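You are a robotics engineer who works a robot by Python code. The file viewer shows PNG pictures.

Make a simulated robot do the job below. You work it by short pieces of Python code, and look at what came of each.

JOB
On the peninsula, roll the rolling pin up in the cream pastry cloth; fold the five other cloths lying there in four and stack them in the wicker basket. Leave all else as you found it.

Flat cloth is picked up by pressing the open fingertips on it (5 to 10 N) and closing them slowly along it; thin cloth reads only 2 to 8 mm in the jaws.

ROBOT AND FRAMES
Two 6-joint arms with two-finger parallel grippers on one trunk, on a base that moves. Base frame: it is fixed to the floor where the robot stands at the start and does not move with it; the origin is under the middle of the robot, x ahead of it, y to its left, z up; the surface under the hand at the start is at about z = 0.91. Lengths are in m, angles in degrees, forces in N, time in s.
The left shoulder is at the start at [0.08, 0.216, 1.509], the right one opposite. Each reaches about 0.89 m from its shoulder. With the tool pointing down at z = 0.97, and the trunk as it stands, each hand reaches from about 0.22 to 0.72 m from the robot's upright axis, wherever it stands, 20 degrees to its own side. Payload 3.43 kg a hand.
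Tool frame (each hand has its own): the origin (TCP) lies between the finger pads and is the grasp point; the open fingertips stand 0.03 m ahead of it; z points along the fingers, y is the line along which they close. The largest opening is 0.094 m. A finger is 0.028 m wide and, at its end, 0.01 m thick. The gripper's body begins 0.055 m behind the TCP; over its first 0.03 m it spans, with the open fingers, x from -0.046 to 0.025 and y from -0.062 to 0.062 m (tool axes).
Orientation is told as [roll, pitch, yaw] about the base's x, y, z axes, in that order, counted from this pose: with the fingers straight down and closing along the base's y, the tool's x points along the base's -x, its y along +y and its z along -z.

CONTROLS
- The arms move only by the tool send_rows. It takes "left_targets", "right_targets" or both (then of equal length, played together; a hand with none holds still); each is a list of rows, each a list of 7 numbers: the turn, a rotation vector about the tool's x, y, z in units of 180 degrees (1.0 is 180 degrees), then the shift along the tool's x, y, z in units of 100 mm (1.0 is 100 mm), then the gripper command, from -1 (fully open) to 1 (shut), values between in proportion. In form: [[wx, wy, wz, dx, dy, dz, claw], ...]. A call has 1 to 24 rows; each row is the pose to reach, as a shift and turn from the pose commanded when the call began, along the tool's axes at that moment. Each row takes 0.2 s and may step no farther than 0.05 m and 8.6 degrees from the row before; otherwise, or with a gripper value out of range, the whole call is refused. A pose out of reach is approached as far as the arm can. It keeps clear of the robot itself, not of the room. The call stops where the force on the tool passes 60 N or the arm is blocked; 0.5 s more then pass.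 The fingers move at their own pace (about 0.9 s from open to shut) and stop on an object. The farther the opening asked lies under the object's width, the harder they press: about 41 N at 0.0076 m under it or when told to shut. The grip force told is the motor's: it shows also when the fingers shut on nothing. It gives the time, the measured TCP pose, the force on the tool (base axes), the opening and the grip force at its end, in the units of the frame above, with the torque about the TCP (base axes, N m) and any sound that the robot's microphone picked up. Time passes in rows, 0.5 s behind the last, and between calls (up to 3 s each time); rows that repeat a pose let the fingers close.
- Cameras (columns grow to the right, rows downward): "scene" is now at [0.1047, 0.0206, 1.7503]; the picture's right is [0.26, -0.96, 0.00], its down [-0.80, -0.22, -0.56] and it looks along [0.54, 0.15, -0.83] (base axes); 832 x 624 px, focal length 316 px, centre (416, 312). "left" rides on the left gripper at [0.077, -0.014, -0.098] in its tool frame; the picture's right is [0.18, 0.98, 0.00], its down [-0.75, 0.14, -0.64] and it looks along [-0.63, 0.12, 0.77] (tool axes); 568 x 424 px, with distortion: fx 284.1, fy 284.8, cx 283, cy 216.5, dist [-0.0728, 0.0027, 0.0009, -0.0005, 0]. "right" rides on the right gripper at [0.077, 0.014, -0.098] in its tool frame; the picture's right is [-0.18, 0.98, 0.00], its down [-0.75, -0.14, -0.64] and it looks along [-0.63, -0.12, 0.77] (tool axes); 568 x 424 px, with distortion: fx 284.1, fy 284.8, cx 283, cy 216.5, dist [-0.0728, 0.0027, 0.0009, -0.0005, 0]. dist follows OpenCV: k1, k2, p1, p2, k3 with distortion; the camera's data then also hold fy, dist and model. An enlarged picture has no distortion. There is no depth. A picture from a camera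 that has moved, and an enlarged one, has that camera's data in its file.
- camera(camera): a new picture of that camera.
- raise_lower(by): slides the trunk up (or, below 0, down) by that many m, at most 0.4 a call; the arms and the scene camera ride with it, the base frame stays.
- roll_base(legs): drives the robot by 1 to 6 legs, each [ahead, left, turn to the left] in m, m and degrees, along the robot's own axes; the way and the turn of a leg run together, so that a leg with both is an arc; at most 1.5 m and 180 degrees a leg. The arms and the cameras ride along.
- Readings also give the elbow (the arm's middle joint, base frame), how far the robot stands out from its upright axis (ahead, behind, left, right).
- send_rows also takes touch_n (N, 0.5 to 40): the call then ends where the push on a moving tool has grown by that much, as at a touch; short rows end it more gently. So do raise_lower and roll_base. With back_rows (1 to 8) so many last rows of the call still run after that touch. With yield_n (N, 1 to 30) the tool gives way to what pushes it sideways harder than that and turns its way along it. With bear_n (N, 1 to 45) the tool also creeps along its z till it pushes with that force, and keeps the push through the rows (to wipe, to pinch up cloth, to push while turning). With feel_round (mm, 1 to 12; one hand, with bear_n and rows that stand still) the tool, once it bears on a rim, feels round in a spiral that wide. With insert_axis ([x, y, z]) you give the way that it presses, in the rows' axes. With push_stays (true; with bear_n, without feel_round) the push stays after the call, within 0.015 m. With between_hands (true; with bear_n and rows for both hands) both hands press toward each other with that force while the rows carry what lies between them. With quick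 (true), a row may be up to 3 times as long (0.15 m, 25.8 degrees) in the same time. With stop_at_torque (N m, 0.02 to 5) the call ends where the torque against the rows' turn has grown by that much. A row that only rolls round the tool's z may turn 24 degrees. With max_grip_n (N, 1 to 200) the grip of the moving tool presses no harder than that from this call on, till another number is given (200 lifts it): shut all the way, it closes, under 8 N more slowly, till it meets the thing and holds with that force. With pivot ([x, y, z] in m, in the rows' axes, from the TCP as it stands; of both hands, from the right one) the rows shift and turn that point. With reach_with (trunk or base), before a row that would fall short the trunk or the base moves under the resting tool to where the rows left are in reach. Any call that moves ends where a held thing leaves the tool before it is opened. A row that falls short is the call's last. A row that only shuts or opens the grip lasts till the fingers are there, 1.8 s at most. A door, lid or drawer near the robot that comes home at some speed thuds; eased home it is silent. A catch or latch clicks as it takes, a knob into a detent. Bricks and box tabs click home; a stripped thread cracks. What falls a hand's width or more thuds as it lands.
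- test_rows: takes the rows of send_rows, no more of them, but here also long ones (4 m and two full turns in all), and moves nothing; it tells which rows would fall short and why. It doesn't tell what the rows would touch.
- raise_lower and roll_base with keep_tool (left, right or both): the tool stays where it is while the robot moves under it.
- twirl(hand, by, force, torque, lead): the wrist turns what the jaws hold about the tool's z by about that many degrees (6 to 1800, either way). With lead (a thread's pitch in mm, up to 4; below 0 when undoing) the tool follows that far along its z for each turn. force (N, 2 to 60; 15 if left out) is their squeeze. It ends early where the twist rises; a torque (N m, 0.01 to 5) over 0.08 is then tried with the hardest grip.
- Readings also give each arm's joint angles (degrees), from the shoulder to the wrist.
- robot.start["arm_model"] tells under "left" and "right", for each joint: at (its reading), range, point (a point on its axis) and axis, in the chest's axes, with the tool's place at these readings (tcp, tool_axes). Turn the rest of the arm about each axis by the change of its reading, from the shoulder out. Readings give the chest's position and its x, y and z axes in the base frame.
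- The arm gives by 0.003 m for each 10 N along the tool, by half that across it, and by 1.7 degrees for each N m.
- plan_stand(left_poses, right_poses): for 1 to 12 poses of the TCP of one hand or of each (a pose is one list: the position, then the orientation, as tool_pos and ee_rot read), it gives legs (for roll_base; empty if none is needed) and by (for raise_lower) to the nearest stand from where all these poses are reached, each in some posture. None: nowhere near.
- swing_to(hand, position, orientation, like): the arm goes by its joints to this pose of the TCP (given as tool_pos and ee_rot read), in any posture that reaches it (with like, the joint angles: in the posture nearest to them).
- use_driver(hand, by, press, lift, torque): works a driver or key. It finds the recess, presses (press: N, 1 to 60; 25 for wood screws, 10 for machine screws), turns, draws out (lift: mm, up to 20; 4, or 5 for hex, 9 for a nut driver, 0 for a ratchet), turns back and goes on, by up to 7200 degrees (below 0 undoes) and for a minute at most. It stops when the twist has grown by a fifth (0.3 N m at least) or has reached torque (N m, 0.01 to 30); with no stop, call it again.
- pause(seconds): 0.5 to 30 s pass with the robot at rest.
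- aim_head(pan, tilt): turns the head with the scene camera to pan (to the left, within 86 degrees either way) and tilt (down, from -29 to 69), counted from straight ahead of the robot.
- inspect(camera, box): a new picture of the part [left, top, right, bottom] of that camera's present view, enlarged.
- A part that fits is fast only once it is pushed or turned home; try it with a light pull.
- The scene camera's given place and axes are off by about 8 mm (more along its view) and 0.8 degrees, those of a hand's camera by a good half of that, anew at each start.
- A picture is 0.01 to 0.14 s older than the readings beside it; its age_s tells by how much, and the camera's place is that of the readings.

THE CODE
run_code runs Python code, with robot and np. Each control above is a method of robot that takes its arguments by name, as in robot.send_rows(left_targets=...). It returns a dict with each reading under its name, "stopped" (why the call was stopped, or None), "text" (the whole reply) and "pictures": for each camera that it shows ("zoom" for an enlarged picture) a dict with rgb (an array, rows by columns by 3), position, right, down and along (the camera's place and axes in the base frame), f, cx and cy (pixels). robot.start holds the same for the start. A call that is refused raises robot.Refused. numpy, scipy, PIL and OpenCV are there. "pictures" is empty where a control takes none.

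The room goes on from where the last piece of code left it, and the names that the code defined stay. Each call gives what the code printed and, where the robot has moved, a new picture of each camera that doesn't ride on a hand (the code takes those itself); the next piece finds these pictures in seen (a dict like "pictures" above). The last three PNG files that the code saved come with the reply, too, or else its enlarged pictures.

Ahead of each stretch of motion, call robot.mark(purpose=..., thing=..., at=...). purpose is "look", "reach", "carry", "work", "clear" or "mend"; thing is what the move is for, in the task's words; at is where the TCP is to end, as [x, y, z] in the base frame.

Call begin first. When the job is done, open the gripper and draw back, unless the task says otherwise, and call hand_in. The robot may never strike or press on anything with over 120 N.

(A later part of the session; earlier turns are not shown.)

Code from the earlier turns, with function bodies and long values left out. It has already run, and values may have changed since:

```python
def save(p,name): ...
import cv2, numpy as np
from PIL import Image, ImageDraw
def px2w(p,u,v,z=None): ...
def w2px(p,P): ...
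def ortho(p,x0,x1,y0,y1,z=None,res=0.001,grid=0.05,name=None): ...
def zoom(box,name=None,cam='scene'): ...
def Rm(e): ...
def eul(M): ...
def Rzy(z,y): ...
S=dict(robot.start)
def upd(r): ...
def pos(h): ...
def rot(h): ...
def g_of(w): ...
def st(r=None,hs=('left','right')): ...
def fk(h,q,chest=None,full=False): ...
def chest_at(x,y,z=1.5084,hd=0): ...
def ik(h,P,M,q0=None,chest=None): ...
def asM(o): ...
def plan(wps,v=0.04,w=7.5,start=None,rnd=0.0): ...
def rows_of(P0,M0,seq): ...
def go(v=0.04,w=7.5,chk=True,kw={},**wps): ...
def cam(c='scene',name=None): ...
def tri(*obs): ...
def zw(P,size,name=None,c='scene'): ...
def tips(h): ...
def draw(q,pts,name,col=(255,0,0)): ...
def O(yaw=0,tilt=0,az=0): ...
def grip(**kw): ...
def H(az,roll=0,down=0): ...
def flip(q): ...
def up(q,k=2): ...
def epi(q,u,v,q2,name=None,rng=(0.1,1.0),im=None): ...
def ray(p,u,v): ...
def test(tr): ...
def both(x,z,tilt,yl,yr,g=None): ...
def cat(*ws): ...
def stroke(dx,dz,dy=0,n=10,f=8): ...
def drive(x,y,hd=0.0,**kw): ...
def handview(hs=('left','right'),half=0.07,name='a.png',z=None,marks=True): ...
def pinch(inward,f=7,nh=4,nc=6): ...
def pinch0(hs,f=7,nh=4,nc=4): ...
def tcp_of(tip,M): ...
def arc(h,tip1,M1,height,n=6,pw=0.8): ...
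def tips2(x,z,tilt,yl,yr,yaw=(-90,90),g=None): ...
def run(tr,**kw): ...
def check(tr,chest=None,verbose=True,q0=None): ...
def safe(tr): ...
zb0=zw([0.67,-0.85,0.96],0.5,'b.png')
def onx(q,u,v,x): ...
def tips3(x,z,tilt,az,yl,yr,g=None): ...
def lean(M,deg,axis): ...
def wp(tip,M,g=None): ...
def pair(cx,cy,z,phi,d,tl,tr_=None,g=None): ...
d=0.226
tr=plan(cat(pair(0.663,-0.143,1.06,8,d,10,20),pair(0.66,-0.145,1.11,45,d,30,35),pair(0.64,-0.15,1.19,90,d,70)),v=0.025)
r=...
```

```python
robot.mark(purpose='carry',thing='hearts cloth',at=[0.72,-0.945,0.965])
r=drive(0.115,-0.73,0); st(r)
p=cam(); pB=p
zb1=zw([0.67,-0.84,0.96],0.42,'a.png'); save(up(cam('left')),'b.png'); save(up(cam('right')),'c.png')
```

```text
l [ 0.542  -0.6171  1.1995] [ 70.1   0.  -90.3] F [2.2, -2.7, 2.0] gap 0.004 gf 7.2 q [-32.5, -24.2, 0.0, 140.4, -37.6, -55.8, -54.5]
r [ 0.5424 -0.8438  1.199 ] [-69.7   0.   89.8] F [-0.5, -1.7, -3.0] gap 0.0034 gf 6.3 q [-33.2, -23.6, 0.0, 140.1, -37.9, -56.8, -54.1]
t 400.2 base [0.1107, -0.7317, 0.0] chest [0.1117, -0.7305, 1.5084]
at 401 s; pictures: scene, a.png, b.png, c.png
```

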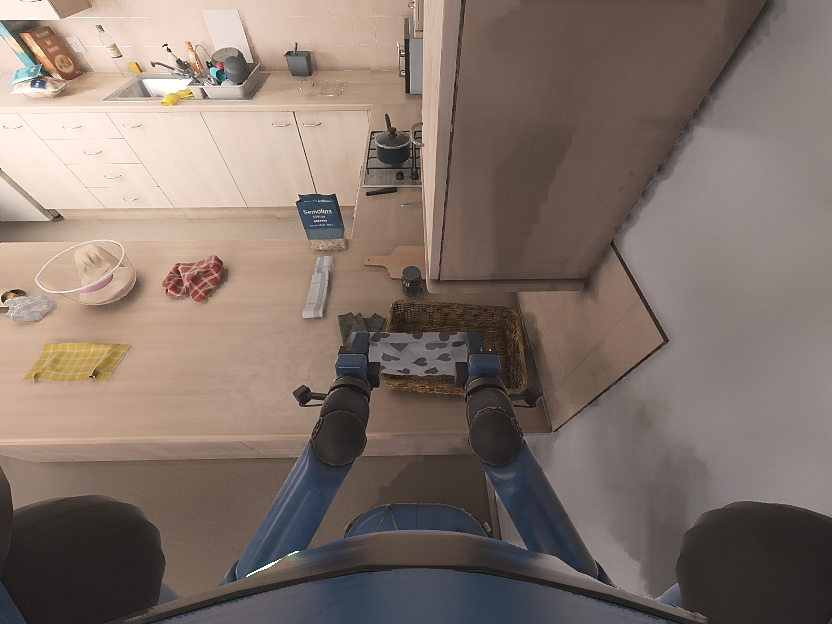

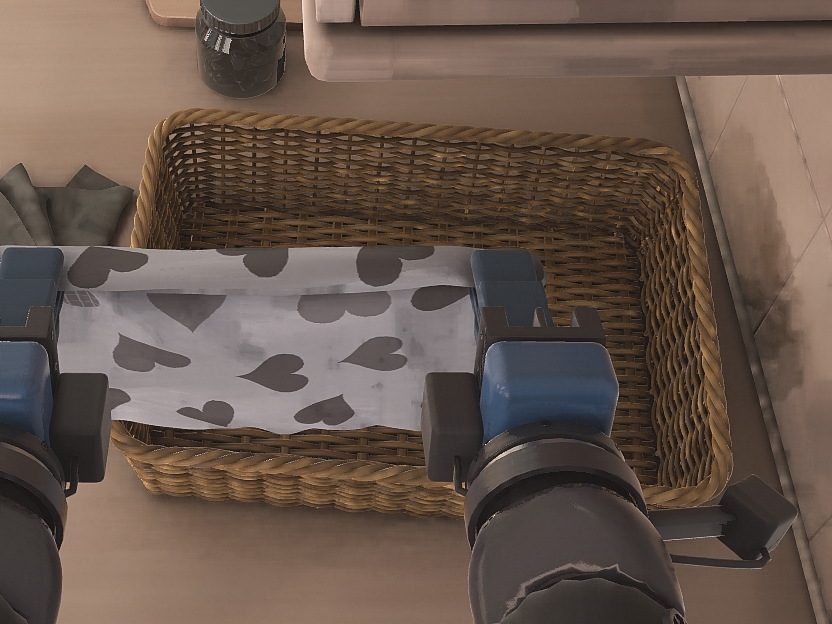

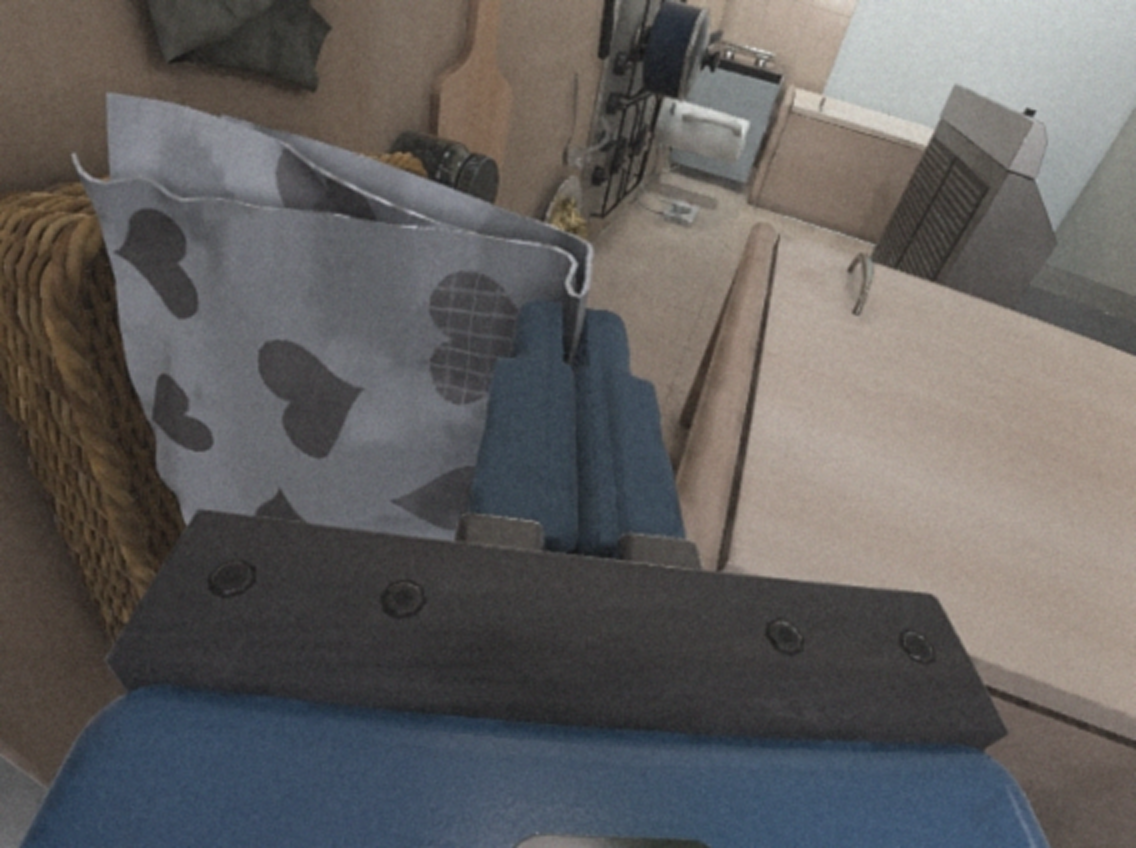

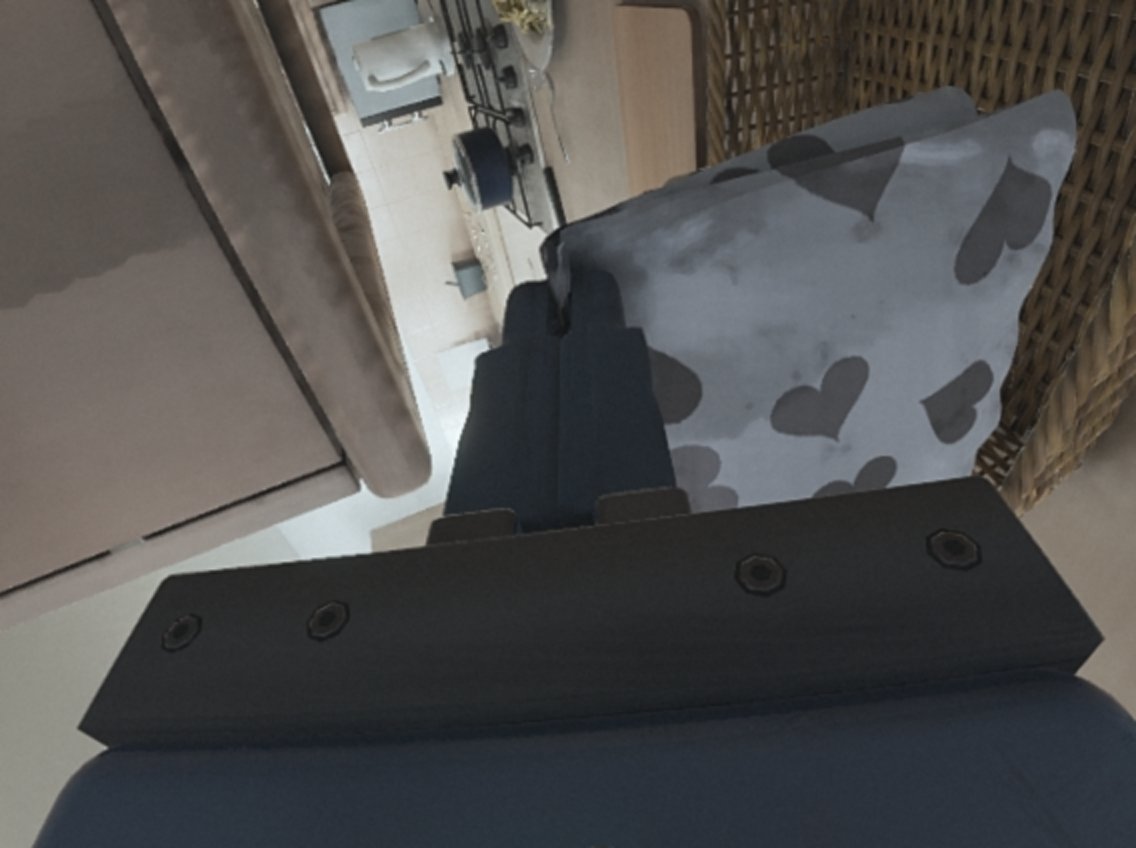

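```python
pr=up(cam('right'))
print('door corner',tri((pr,358,491),(zb1,318,22)),'pelmet',[onx(pr,*uv,0.645).round(3) for uv in [(431,465),(365,290),(300,60)]], px2w(zb1,500,78,1.245))
ims=[ortho(q,0.48,0.86,-1.1,-0.6,z=1.005,res=0.001,grid=0.05) for q in (zb0,zb1)]+[ortho(zb1,0.48,0.86,-1.1,-0.6,z=0.92,res=0.001,grid=0.05)]
Image.fromarray(np.hstack(ims)).save('a.png')
print('floor corner',tri((zb0,513,240),(zb1,625,232)))
print('wall',px2w(zb1,740,300),px2w(zb1,800,545))
```

```text
door corner (array([ 0.6526, -0.762 ,  1.2741]), [0.0016, 0.0016]) pelmet [array([ 0.645, -0.769,  1.24 ]), array([ 0.645, -0.85 ,  1.236]), array([ 0.645, -0.92 ,  1.228])] [ 0.6406 -0.8507  1.245 ]
floor corner (array([ 0.7609, -1.0028,  0.9211]), [0.0002, 0.0002])
wall [ 0.7098 -1.0801  0.91  ] [ 0.5287 -1.0803  0.91  ]
at 401 s; pictures: a.png
```

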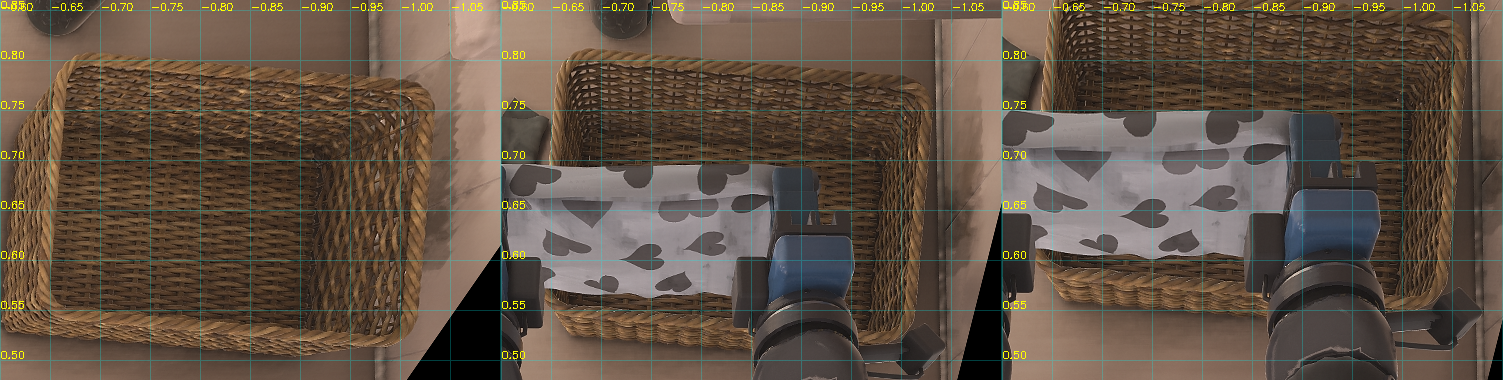

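```python
yc=-0.831
tr=plan(cat(pair(0.578,-0.80,1.185,88,d,70),pair(0.588,yc,1.15,86,d,64),pair(0.595,yc,1.09,86,d,50),pair(0.66,yc,1.02,86,d,36)),v=[0.025,0.02,0.018,0.014])
if safe(tr):
    r=run(tr); st(r)
    zw([0.66,-0.84,0.95],0.36,'a.png'); save(up(cam('left')),'b.png'); save(up(cam('right')),'c.png')
```

```text
l [ 0.6498 -0.7194  1.0445] [ 36.2   2.5 -93.3] F [1.5, -2.2, 1.2] gap 0.004 gf 6.6 q [-30.9, 6.7, 0.0, 100.3, -18.5, -75.6, -63.4]
r [ 0.634  -0.945   1.0448] [-36.2  -2.5  86.9] F [-0.2, -1.3, -2.2] gap 0.0034 gf 5.4 q [-0.6, -4.4, 0.0, 112.9, -0.1, -72.3, -85.7]
t 405.4 base [0.1107, -0.7319, -0.1] chest [0.111, -0.7321, 1.5084]
  > left joints allow a turn about the tool's z of: [100.0, -230.0]
  > right joints allow a turn about the tool's z of: [250.0, -80.0]
at 405 s; pictures: scene, a.png, b.png, c.png
```

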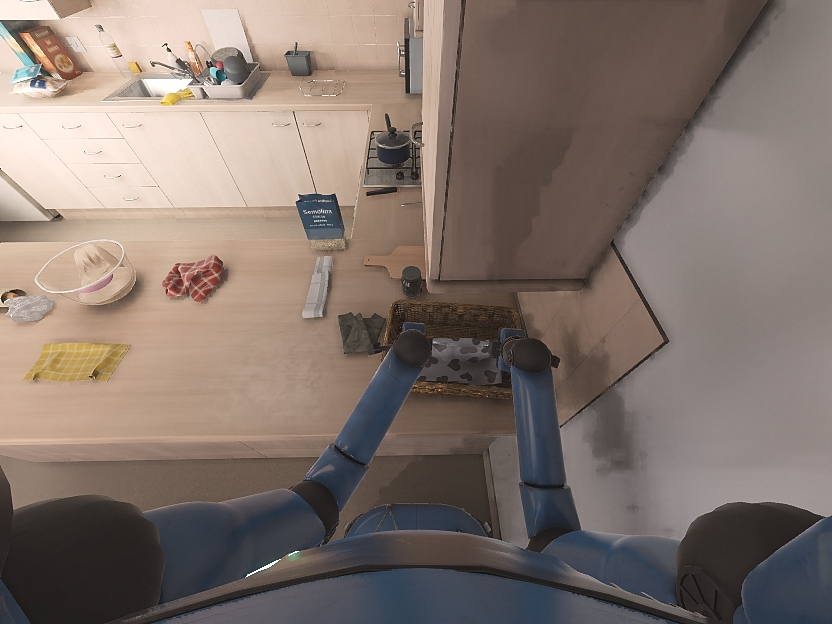

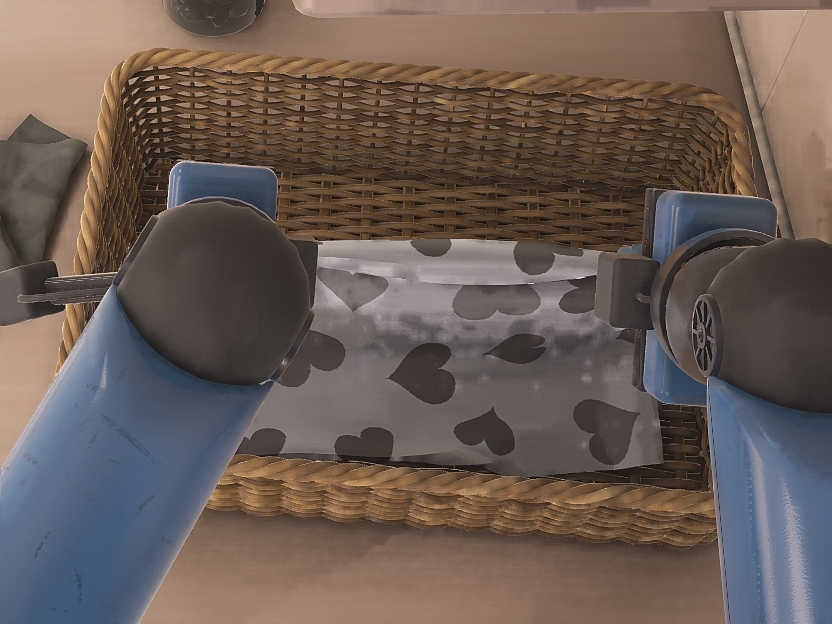

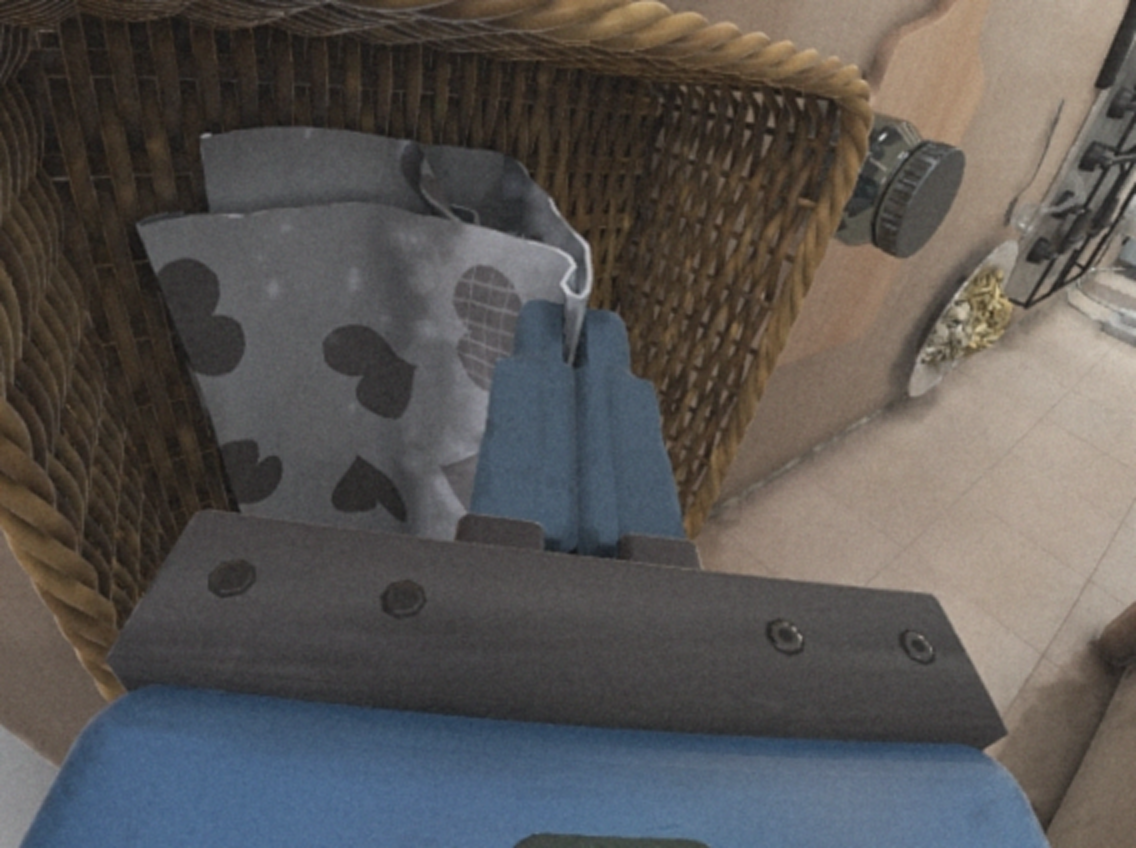

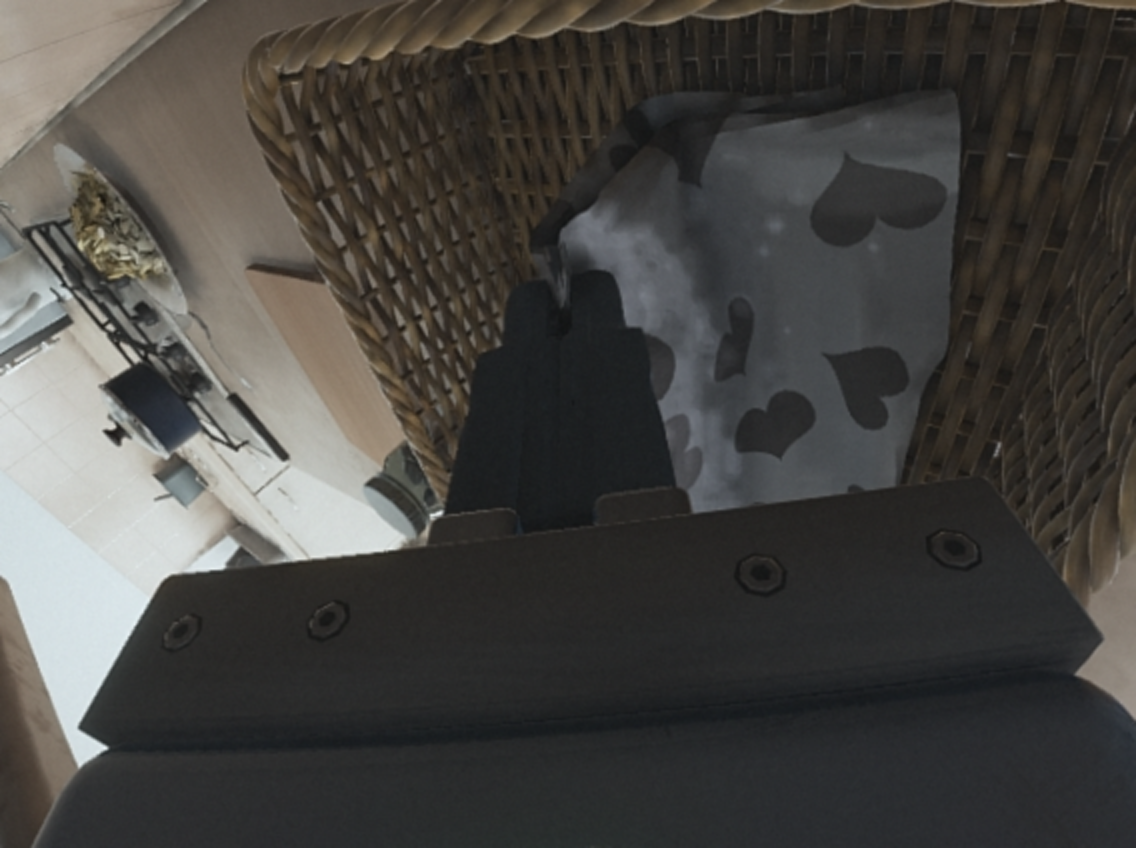

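```python
save(up(zoom([130,40,320,182],None,'left')),'a.png'); save(up(zoom([250,20,500,207],None,'right')),'b.png')
```

```text
at 405 s; pictures: a.png, b.png
```

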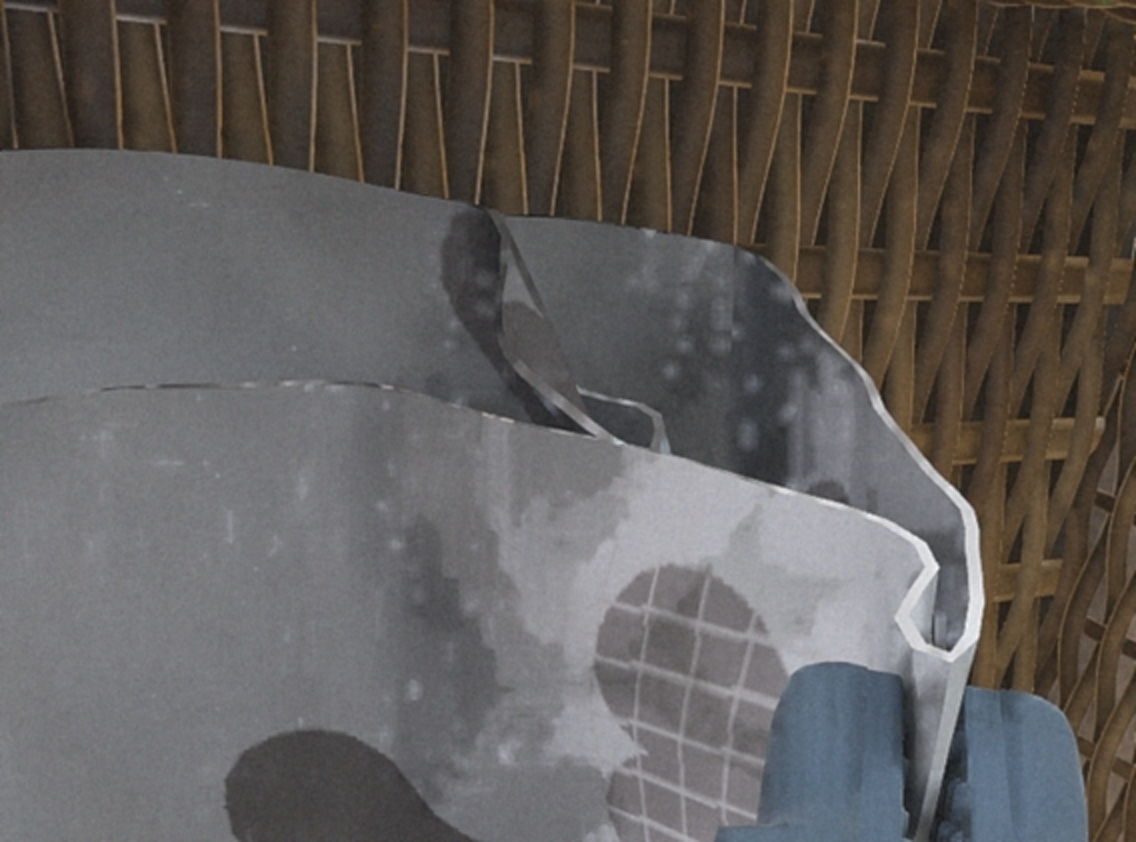

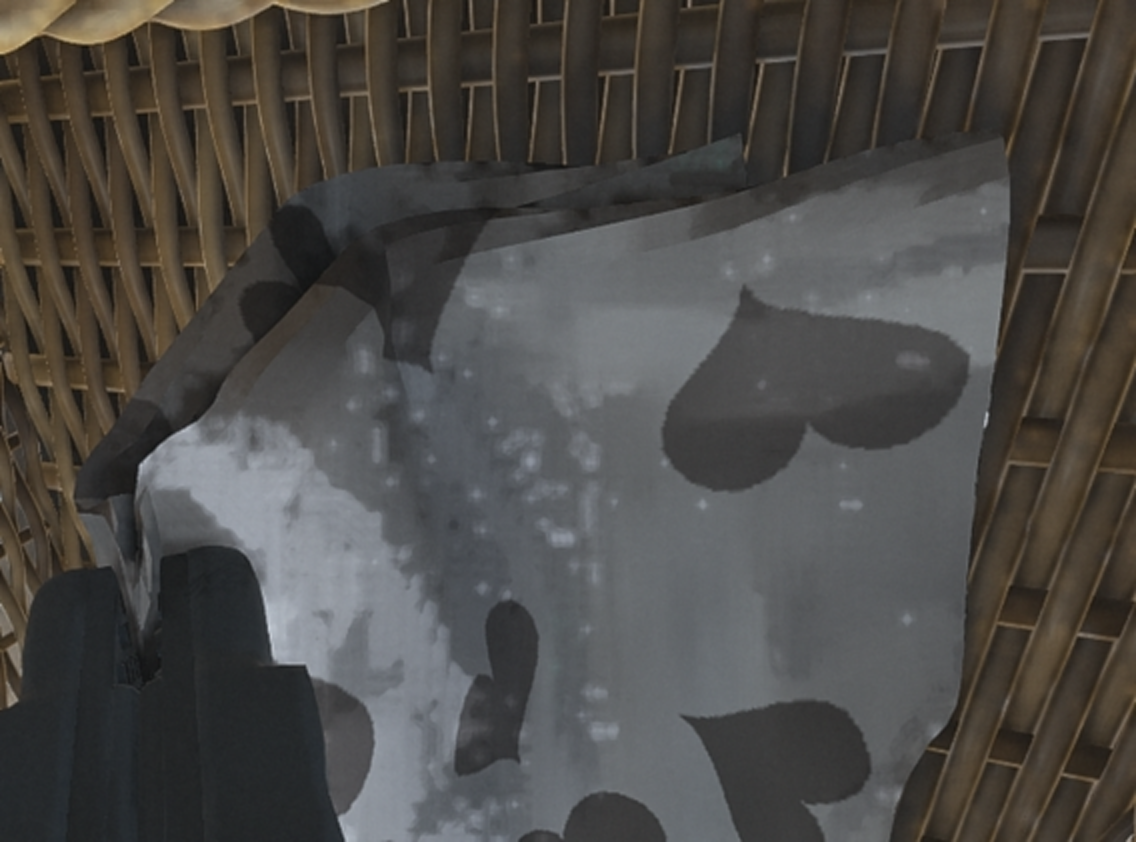

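```python
pl=up(cam('left')); pr=up(cam('right'))
print(px2w(pl,138,222,0.927),px2w(pl,203,135,0.923),px2w(pr,955,92,0.927),px2w(pr,845,88,0.923))
```

```text
[ 0.5834 -0.7054  0.927 ] [ 0.6057 -0.6851  0.923 ] [ 0.5828 -0.976   0.927 ] [ 0.6117 -0.978   0.923 ]
at 405 s; pictures: none, as the robot has not moved
```

```python
tr=plan(cat(pair(0.715,yc,0.97,86,d,24),pair(0.742,yc,0.939,86,d,17)),v=0.012)
if safe(tr):
    r=run(tr); st(r)
    zw([0.66,-0.84,0.95],0.36,'a.png'); pl=up(cam('left')); pr=up(cam('right')); save(pl,'b.png'); save(pr,'c.png')
```

```text
l [ 0.741  -0.7187  0.9678] [ 16.7   1.  -93.9] F [1.8, -1.0, 0.3] gap 0.0038 gf 6.9 q [-22.2, 30.2, 0.0, 57.5, -6.4, -72.2, -70.6]
r [ 0.7253 -0.9438  0.9669] [-16.8  -1.   86. ] F [1.4, -1.4, -1.5] gap 0.0032 gf 5.3 q [-0.7, 19.6, 0.0, 74.2, -0.3, -77.0, -85.2]
t 408.3 base [0.1107, -0.7319, -0.1] chest [0.1111, -0.7322, 1.5084]
  > left joints allow a turn about the tool's z of: [100.0, -240.0]
  > right joints allow a turn about the tool's z of: [250.0, -80.0]
at 408 s; pictures: scene, a.png, b.png, c.png
```

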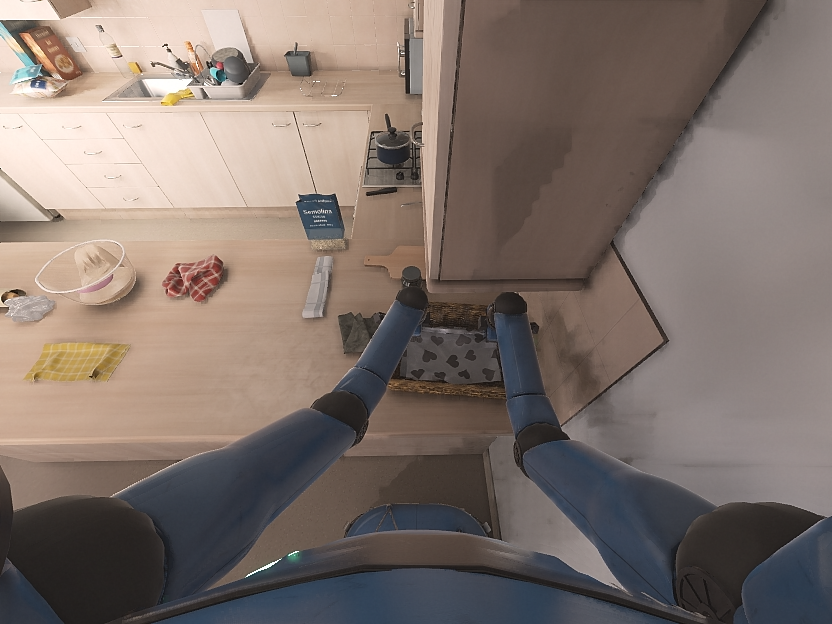

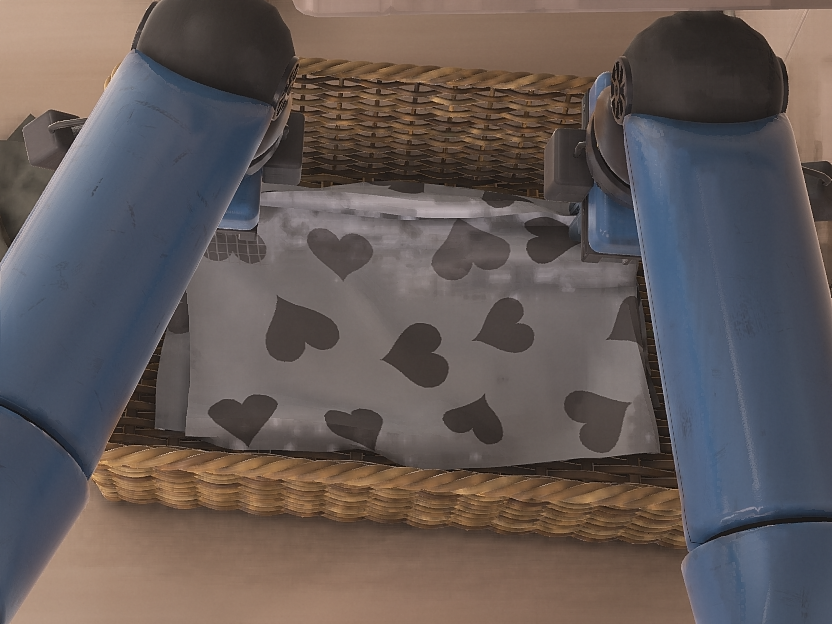

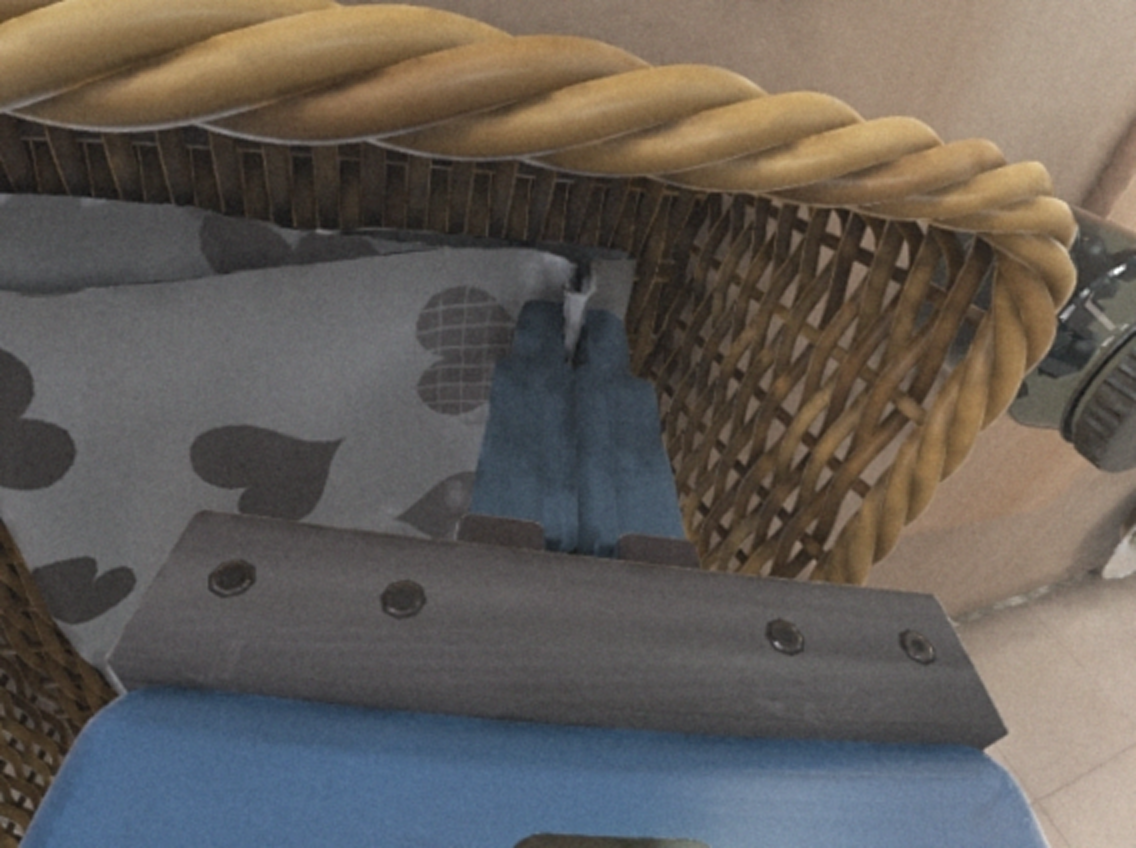

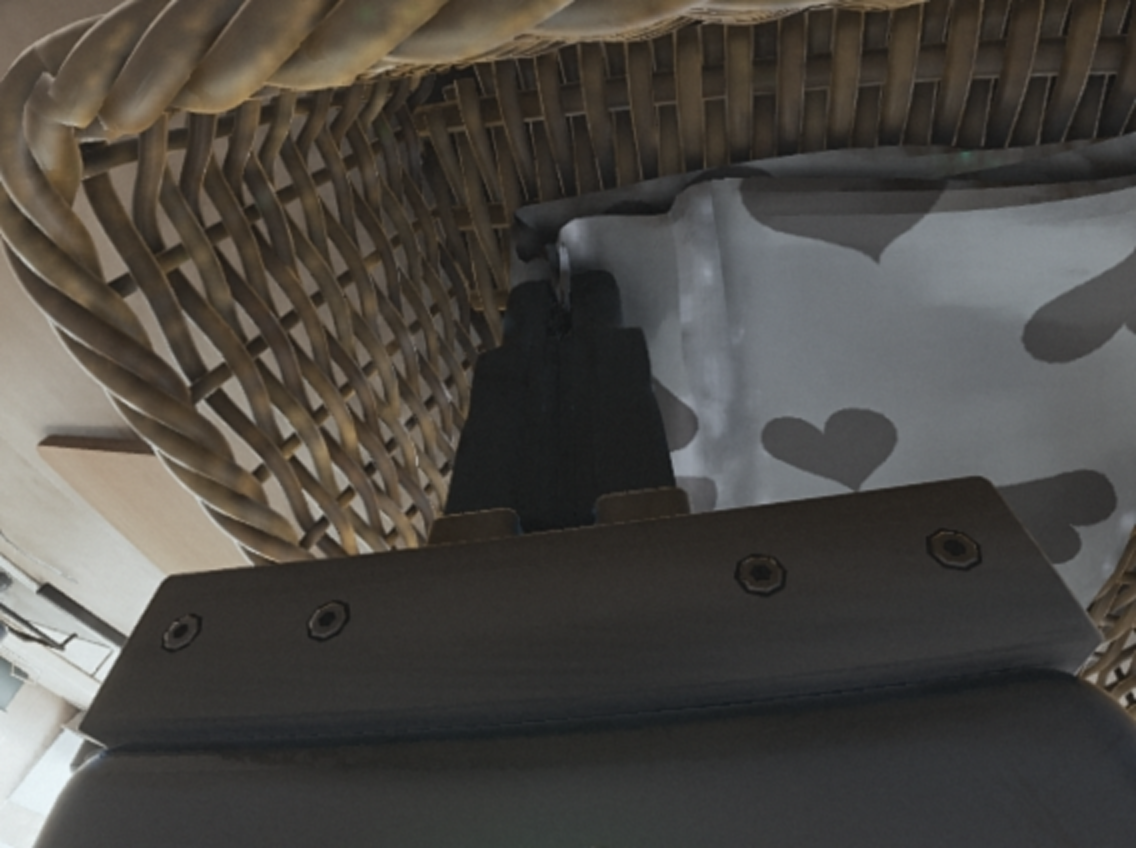

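```python
robot.mark(purpose='clear',thing='hearts cloth',at=[0.52,-0.92,1.12])
g=g_of(0.016)
def two(xl,yl,xr,yr,z,t,g=None,yaw=(-90,90)): return dict(left=wp([xl,yl,z],O(yaw[0],t),g),right=wp([xr,yr,z],O(yaw[1],t),g))
tr=plan(cat(pair(0.743,yc,0.940,86,d,17,g=g),pair(0.744,yc,0.941,86,d,18,g=g),pair(0.745,yc,0.942,86,d,19,g=g),pair(0.749,yc,0.953,86,d,24),pair(0.763,yc,0.959,86,d,28),pair(0.755,yc,0.99,86,d,40),pair(0.66,yc+0.005,1.055,88,d,50),two(0.56,-0.56,0.56,-0.92,1.075,35,g_of(0.05))),v=[.02,.02,.02,.008,.008,.02,.03,.035])
if safe(tr):
    r=run(tr); st(r)
    z=zw([0.67,-0.84,0.95],0.34,'a.png'); ortho(z,0.5,0.85,-1.06,-0.62,z=0.927,res=0.0006,name='b.png')
```

```text
l [ 0.5416 -0.5603  1.099 ] [ 35.1  -0.1 -89.9] F [0.9, -1.6, 0.0] gap 0.0499 gf 0.0 q [-10.5, -15.5, 0.0, 133.7, -6.1, -83.6, -80.4]
r [ 0.5431 -0.9199  1.1001] [-35.1  -0.1  90.3] F [-2.0, -1.0, -1.8] gap 0.05 gf 0.1 q [-6.8, -15.4, 0.0, 133.8, -3.6, -83.4, -84.4]
t 413.2 base [0.1106, -0.7319, -0.1] chest [0.1108, -0.732, 1.5084]
  > left joints allow a turn about the tool's z of: [90.0, -250.0]
  > right joints allow a turn about the tool's z of: [250.0, -80.0]
at 413 s; pictures: scene, a.png, b.png
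```

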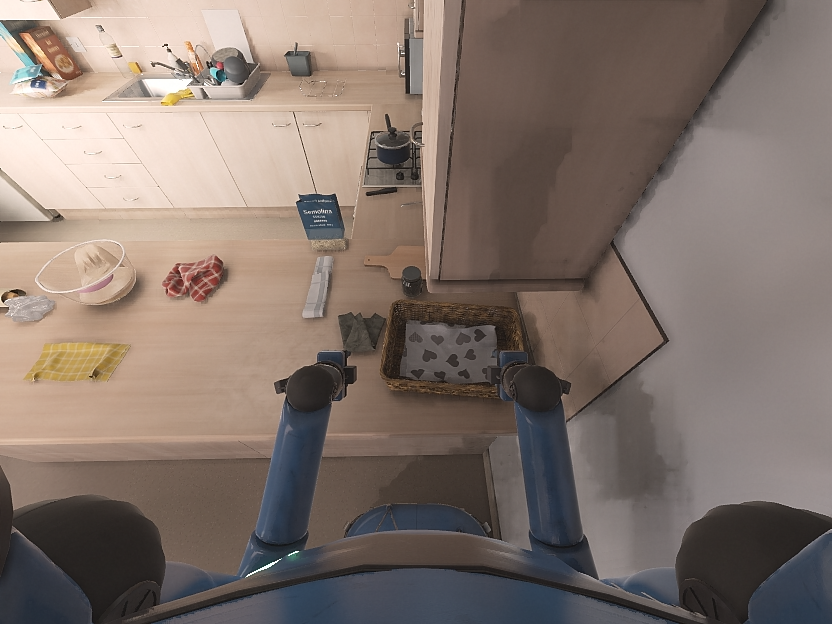

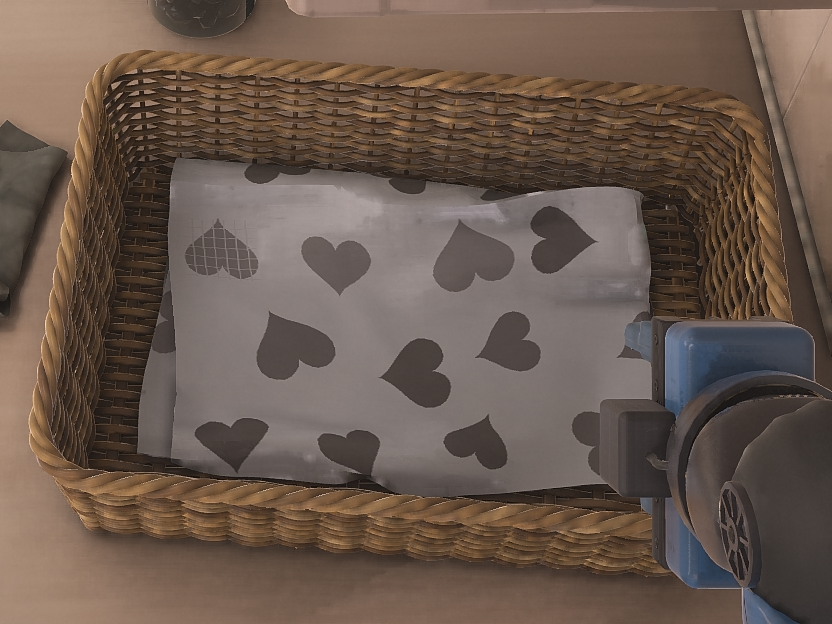

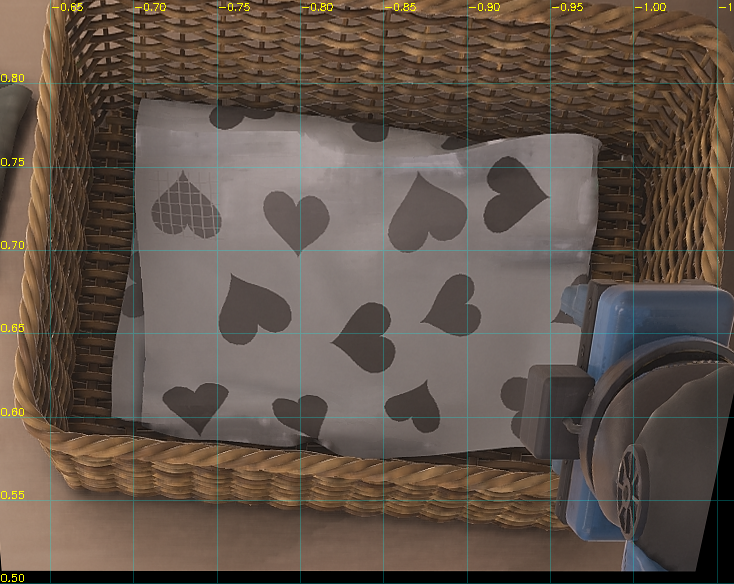

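```python
q=cam('scene','s.png')
z1=zw([0.95,-0.40],0.36,'a.png')
ortho(z1,0.75,1.15,-0.6,-0.25,res=0.0005,name='b.png')
print(S.keys())
```

```text
dict_keys(['stopped', 'text', 'time', 'left_tool_pos', 'left_ee_rot', 'left_wrist_force', 'left_moment', 'left_finger_gap', 'left_grip_force', 'left_joint angles', 'left_elbow', 'right_tool_pos', 'right_ee_rot', 'right_wrist_force', 'right_moment', 'right_finger_gap', 'right_grip_force', 'right_joint angles', 'right_elbow', 'trunk travel left (down, up)', 'robot x, y, heading', 'stands out', 'chest position', 'chest axes', 'head pan, tilt', 'pictures', 'arm_model', "right joints allow a turn about the tool's z of", 'left_mean force', 'right_mean force', 'left hand out of reach, approached as far as the arm can', "left joints allow a turn about the tool's z of", 'stopped in row 6 (left hand)', 'right hand out of reach, approached as far as the arm can', 'stopped in row 9 (left hand)'])
at 413 s; pictures: s.png, a.png, b.png
```

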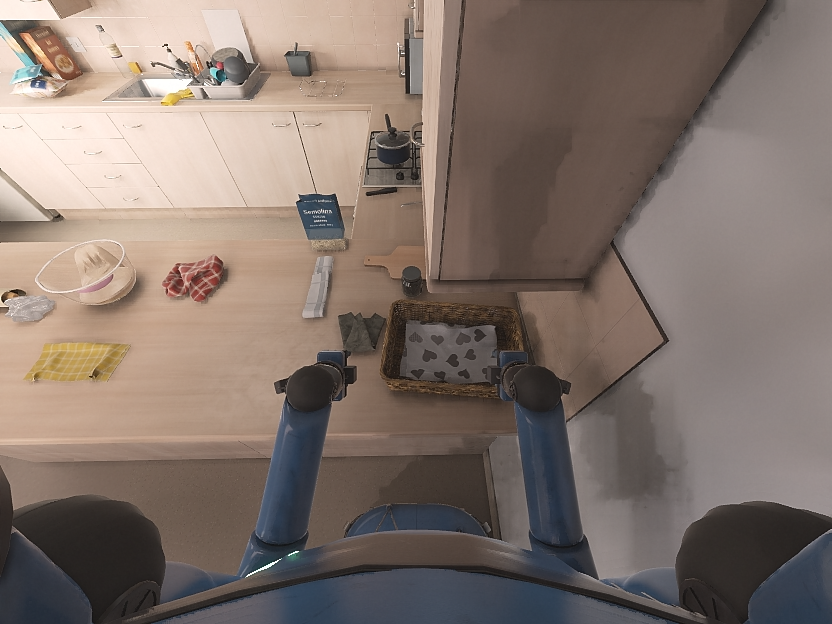

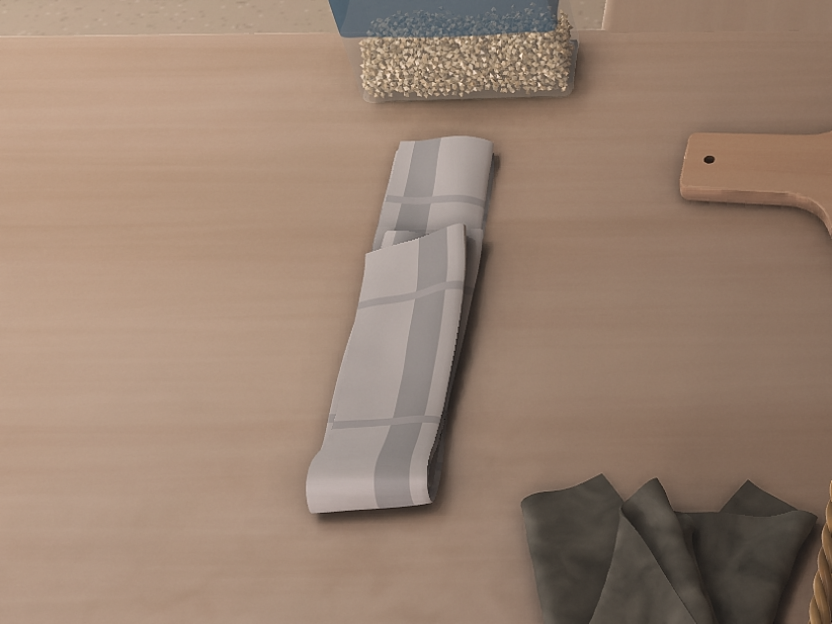

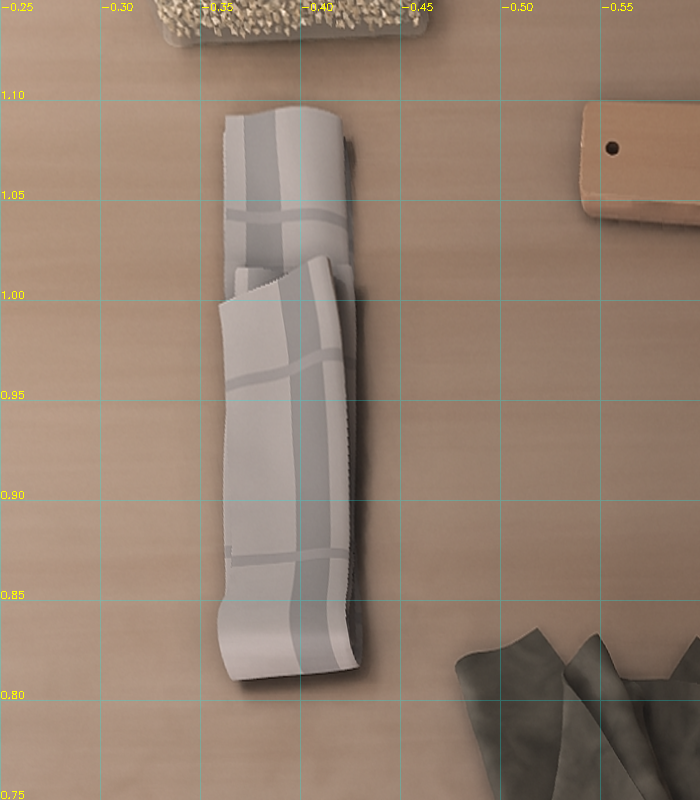

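```python
z1=zw([1.0,-0.39],0.16,'a.png')
z2=zw([0.85,-0.39],0.16,'b.png')
ql=cam('left'); save(up(ql),'c.png')
st()
```

```text
l [ 0.5416 -0.5603  1.099 ] [ 35.1  -0.1 -89.9] F [0.9, -1.6, 0.0] gap 0.0499 gf 0.0 q [-10.5, -15.5, 0.0, 133.7, -6.1, -83.6, -80.4]
r [ 0.5431 -0.9199  1.1001] [-35.1  -0.1  90.3] F [-2.0, -1.0, -1.8] gap 0.05 gf 0.1 q [-6.8, -15.4, 0.0, 133.8, -3.6, -83.4, -84.4]
t 413.2 base [0.1106, -0.7319, -0.1] chest [0.1108, -0.732, 1.5084]
at 413 s; pictures: a.png, b.png, c.png
```

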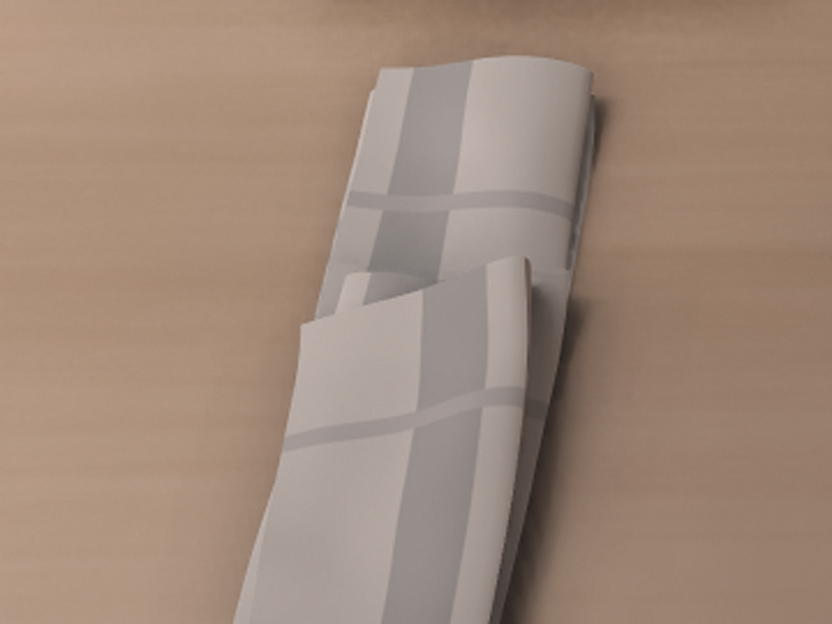

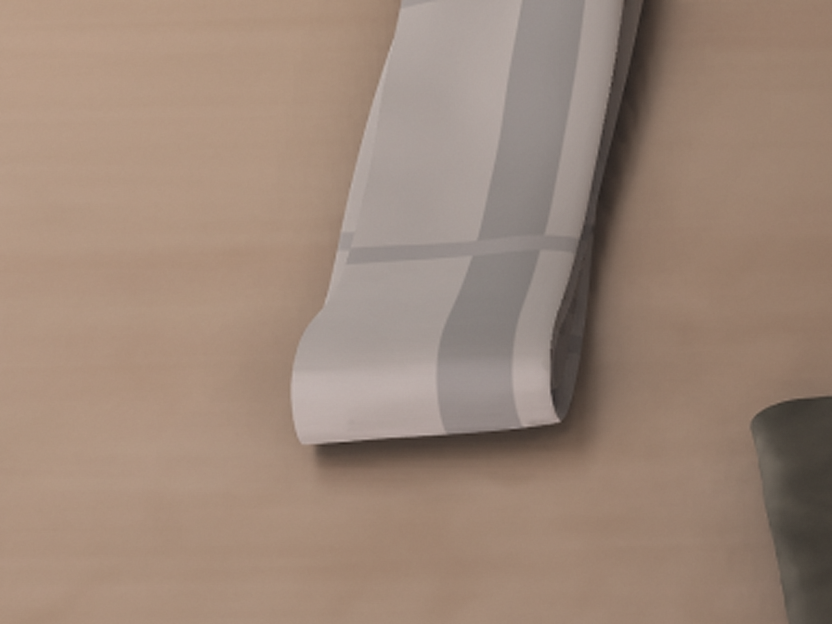

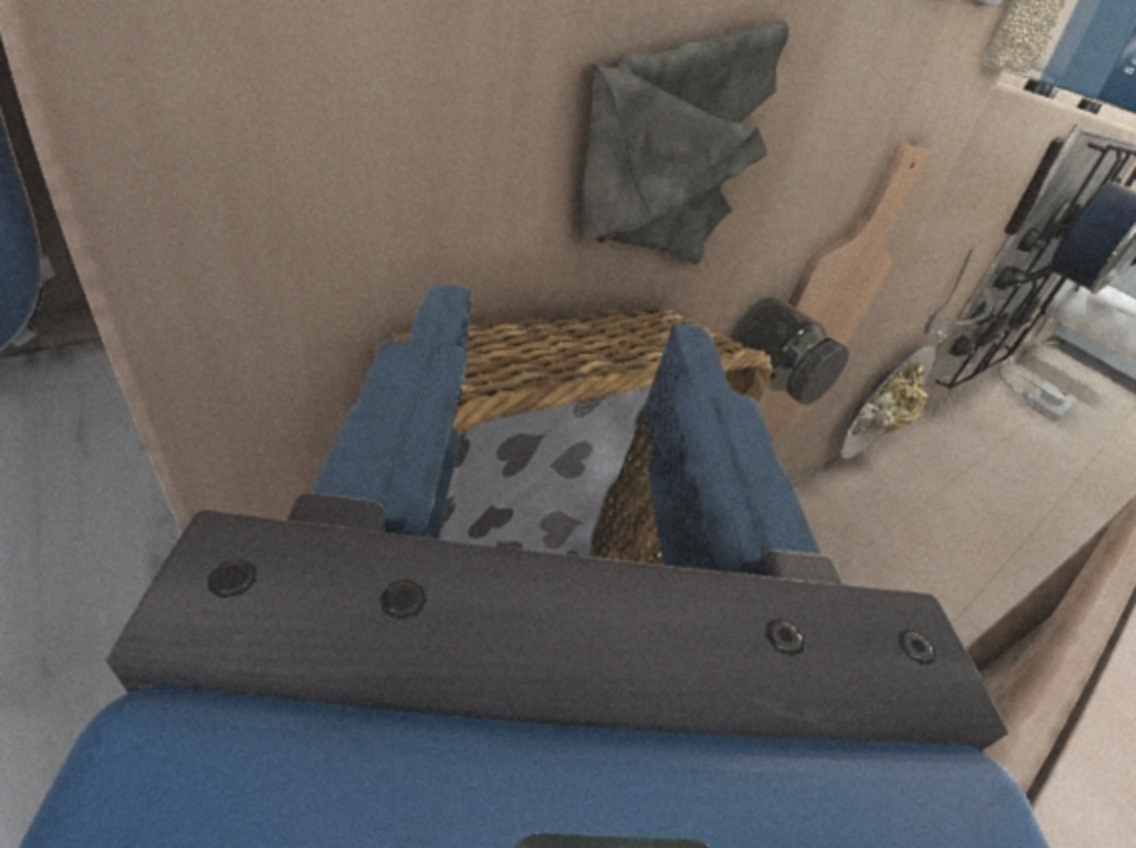

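```python
robot.mark(purpose='reach',thing='striped towel',at=[0.61,-0.34,1.10])
r=drive(0.178,-0.15); st(r)
z1=zw([0.95,-0.39],0.30,'a.png')
z2=zw([0.85,-0.39],0.14,'b.png')
z3=zw([1.0,-0.39],0.14,'c.png')
```

```text
l [0.6006 0.0197 1.0991] [ 35.1   0.  -88.7] F [1.7, -1.2, 0.3] gap 0.0499 gf 0.2 q [-10.5, -15.5, 0.0, 133.7, -6.1, -83.6, -80.4]
r [ 0.6095 -0.3398  1.0997] [-35.1  -0.1  91.5] F [-0.2, -0.7, -0.6] gap 0.05 gf 0.1 q [-6.8, -15.4, 0.0, 133.8, -3.6, -83.4, -84.4]
t 417.0 base [0.174, -0.1581, 0.7] chest [0.1735, -0.1615, 1.5084]
at 417 s; pictures: scene, a.png, b.png, c.png
```

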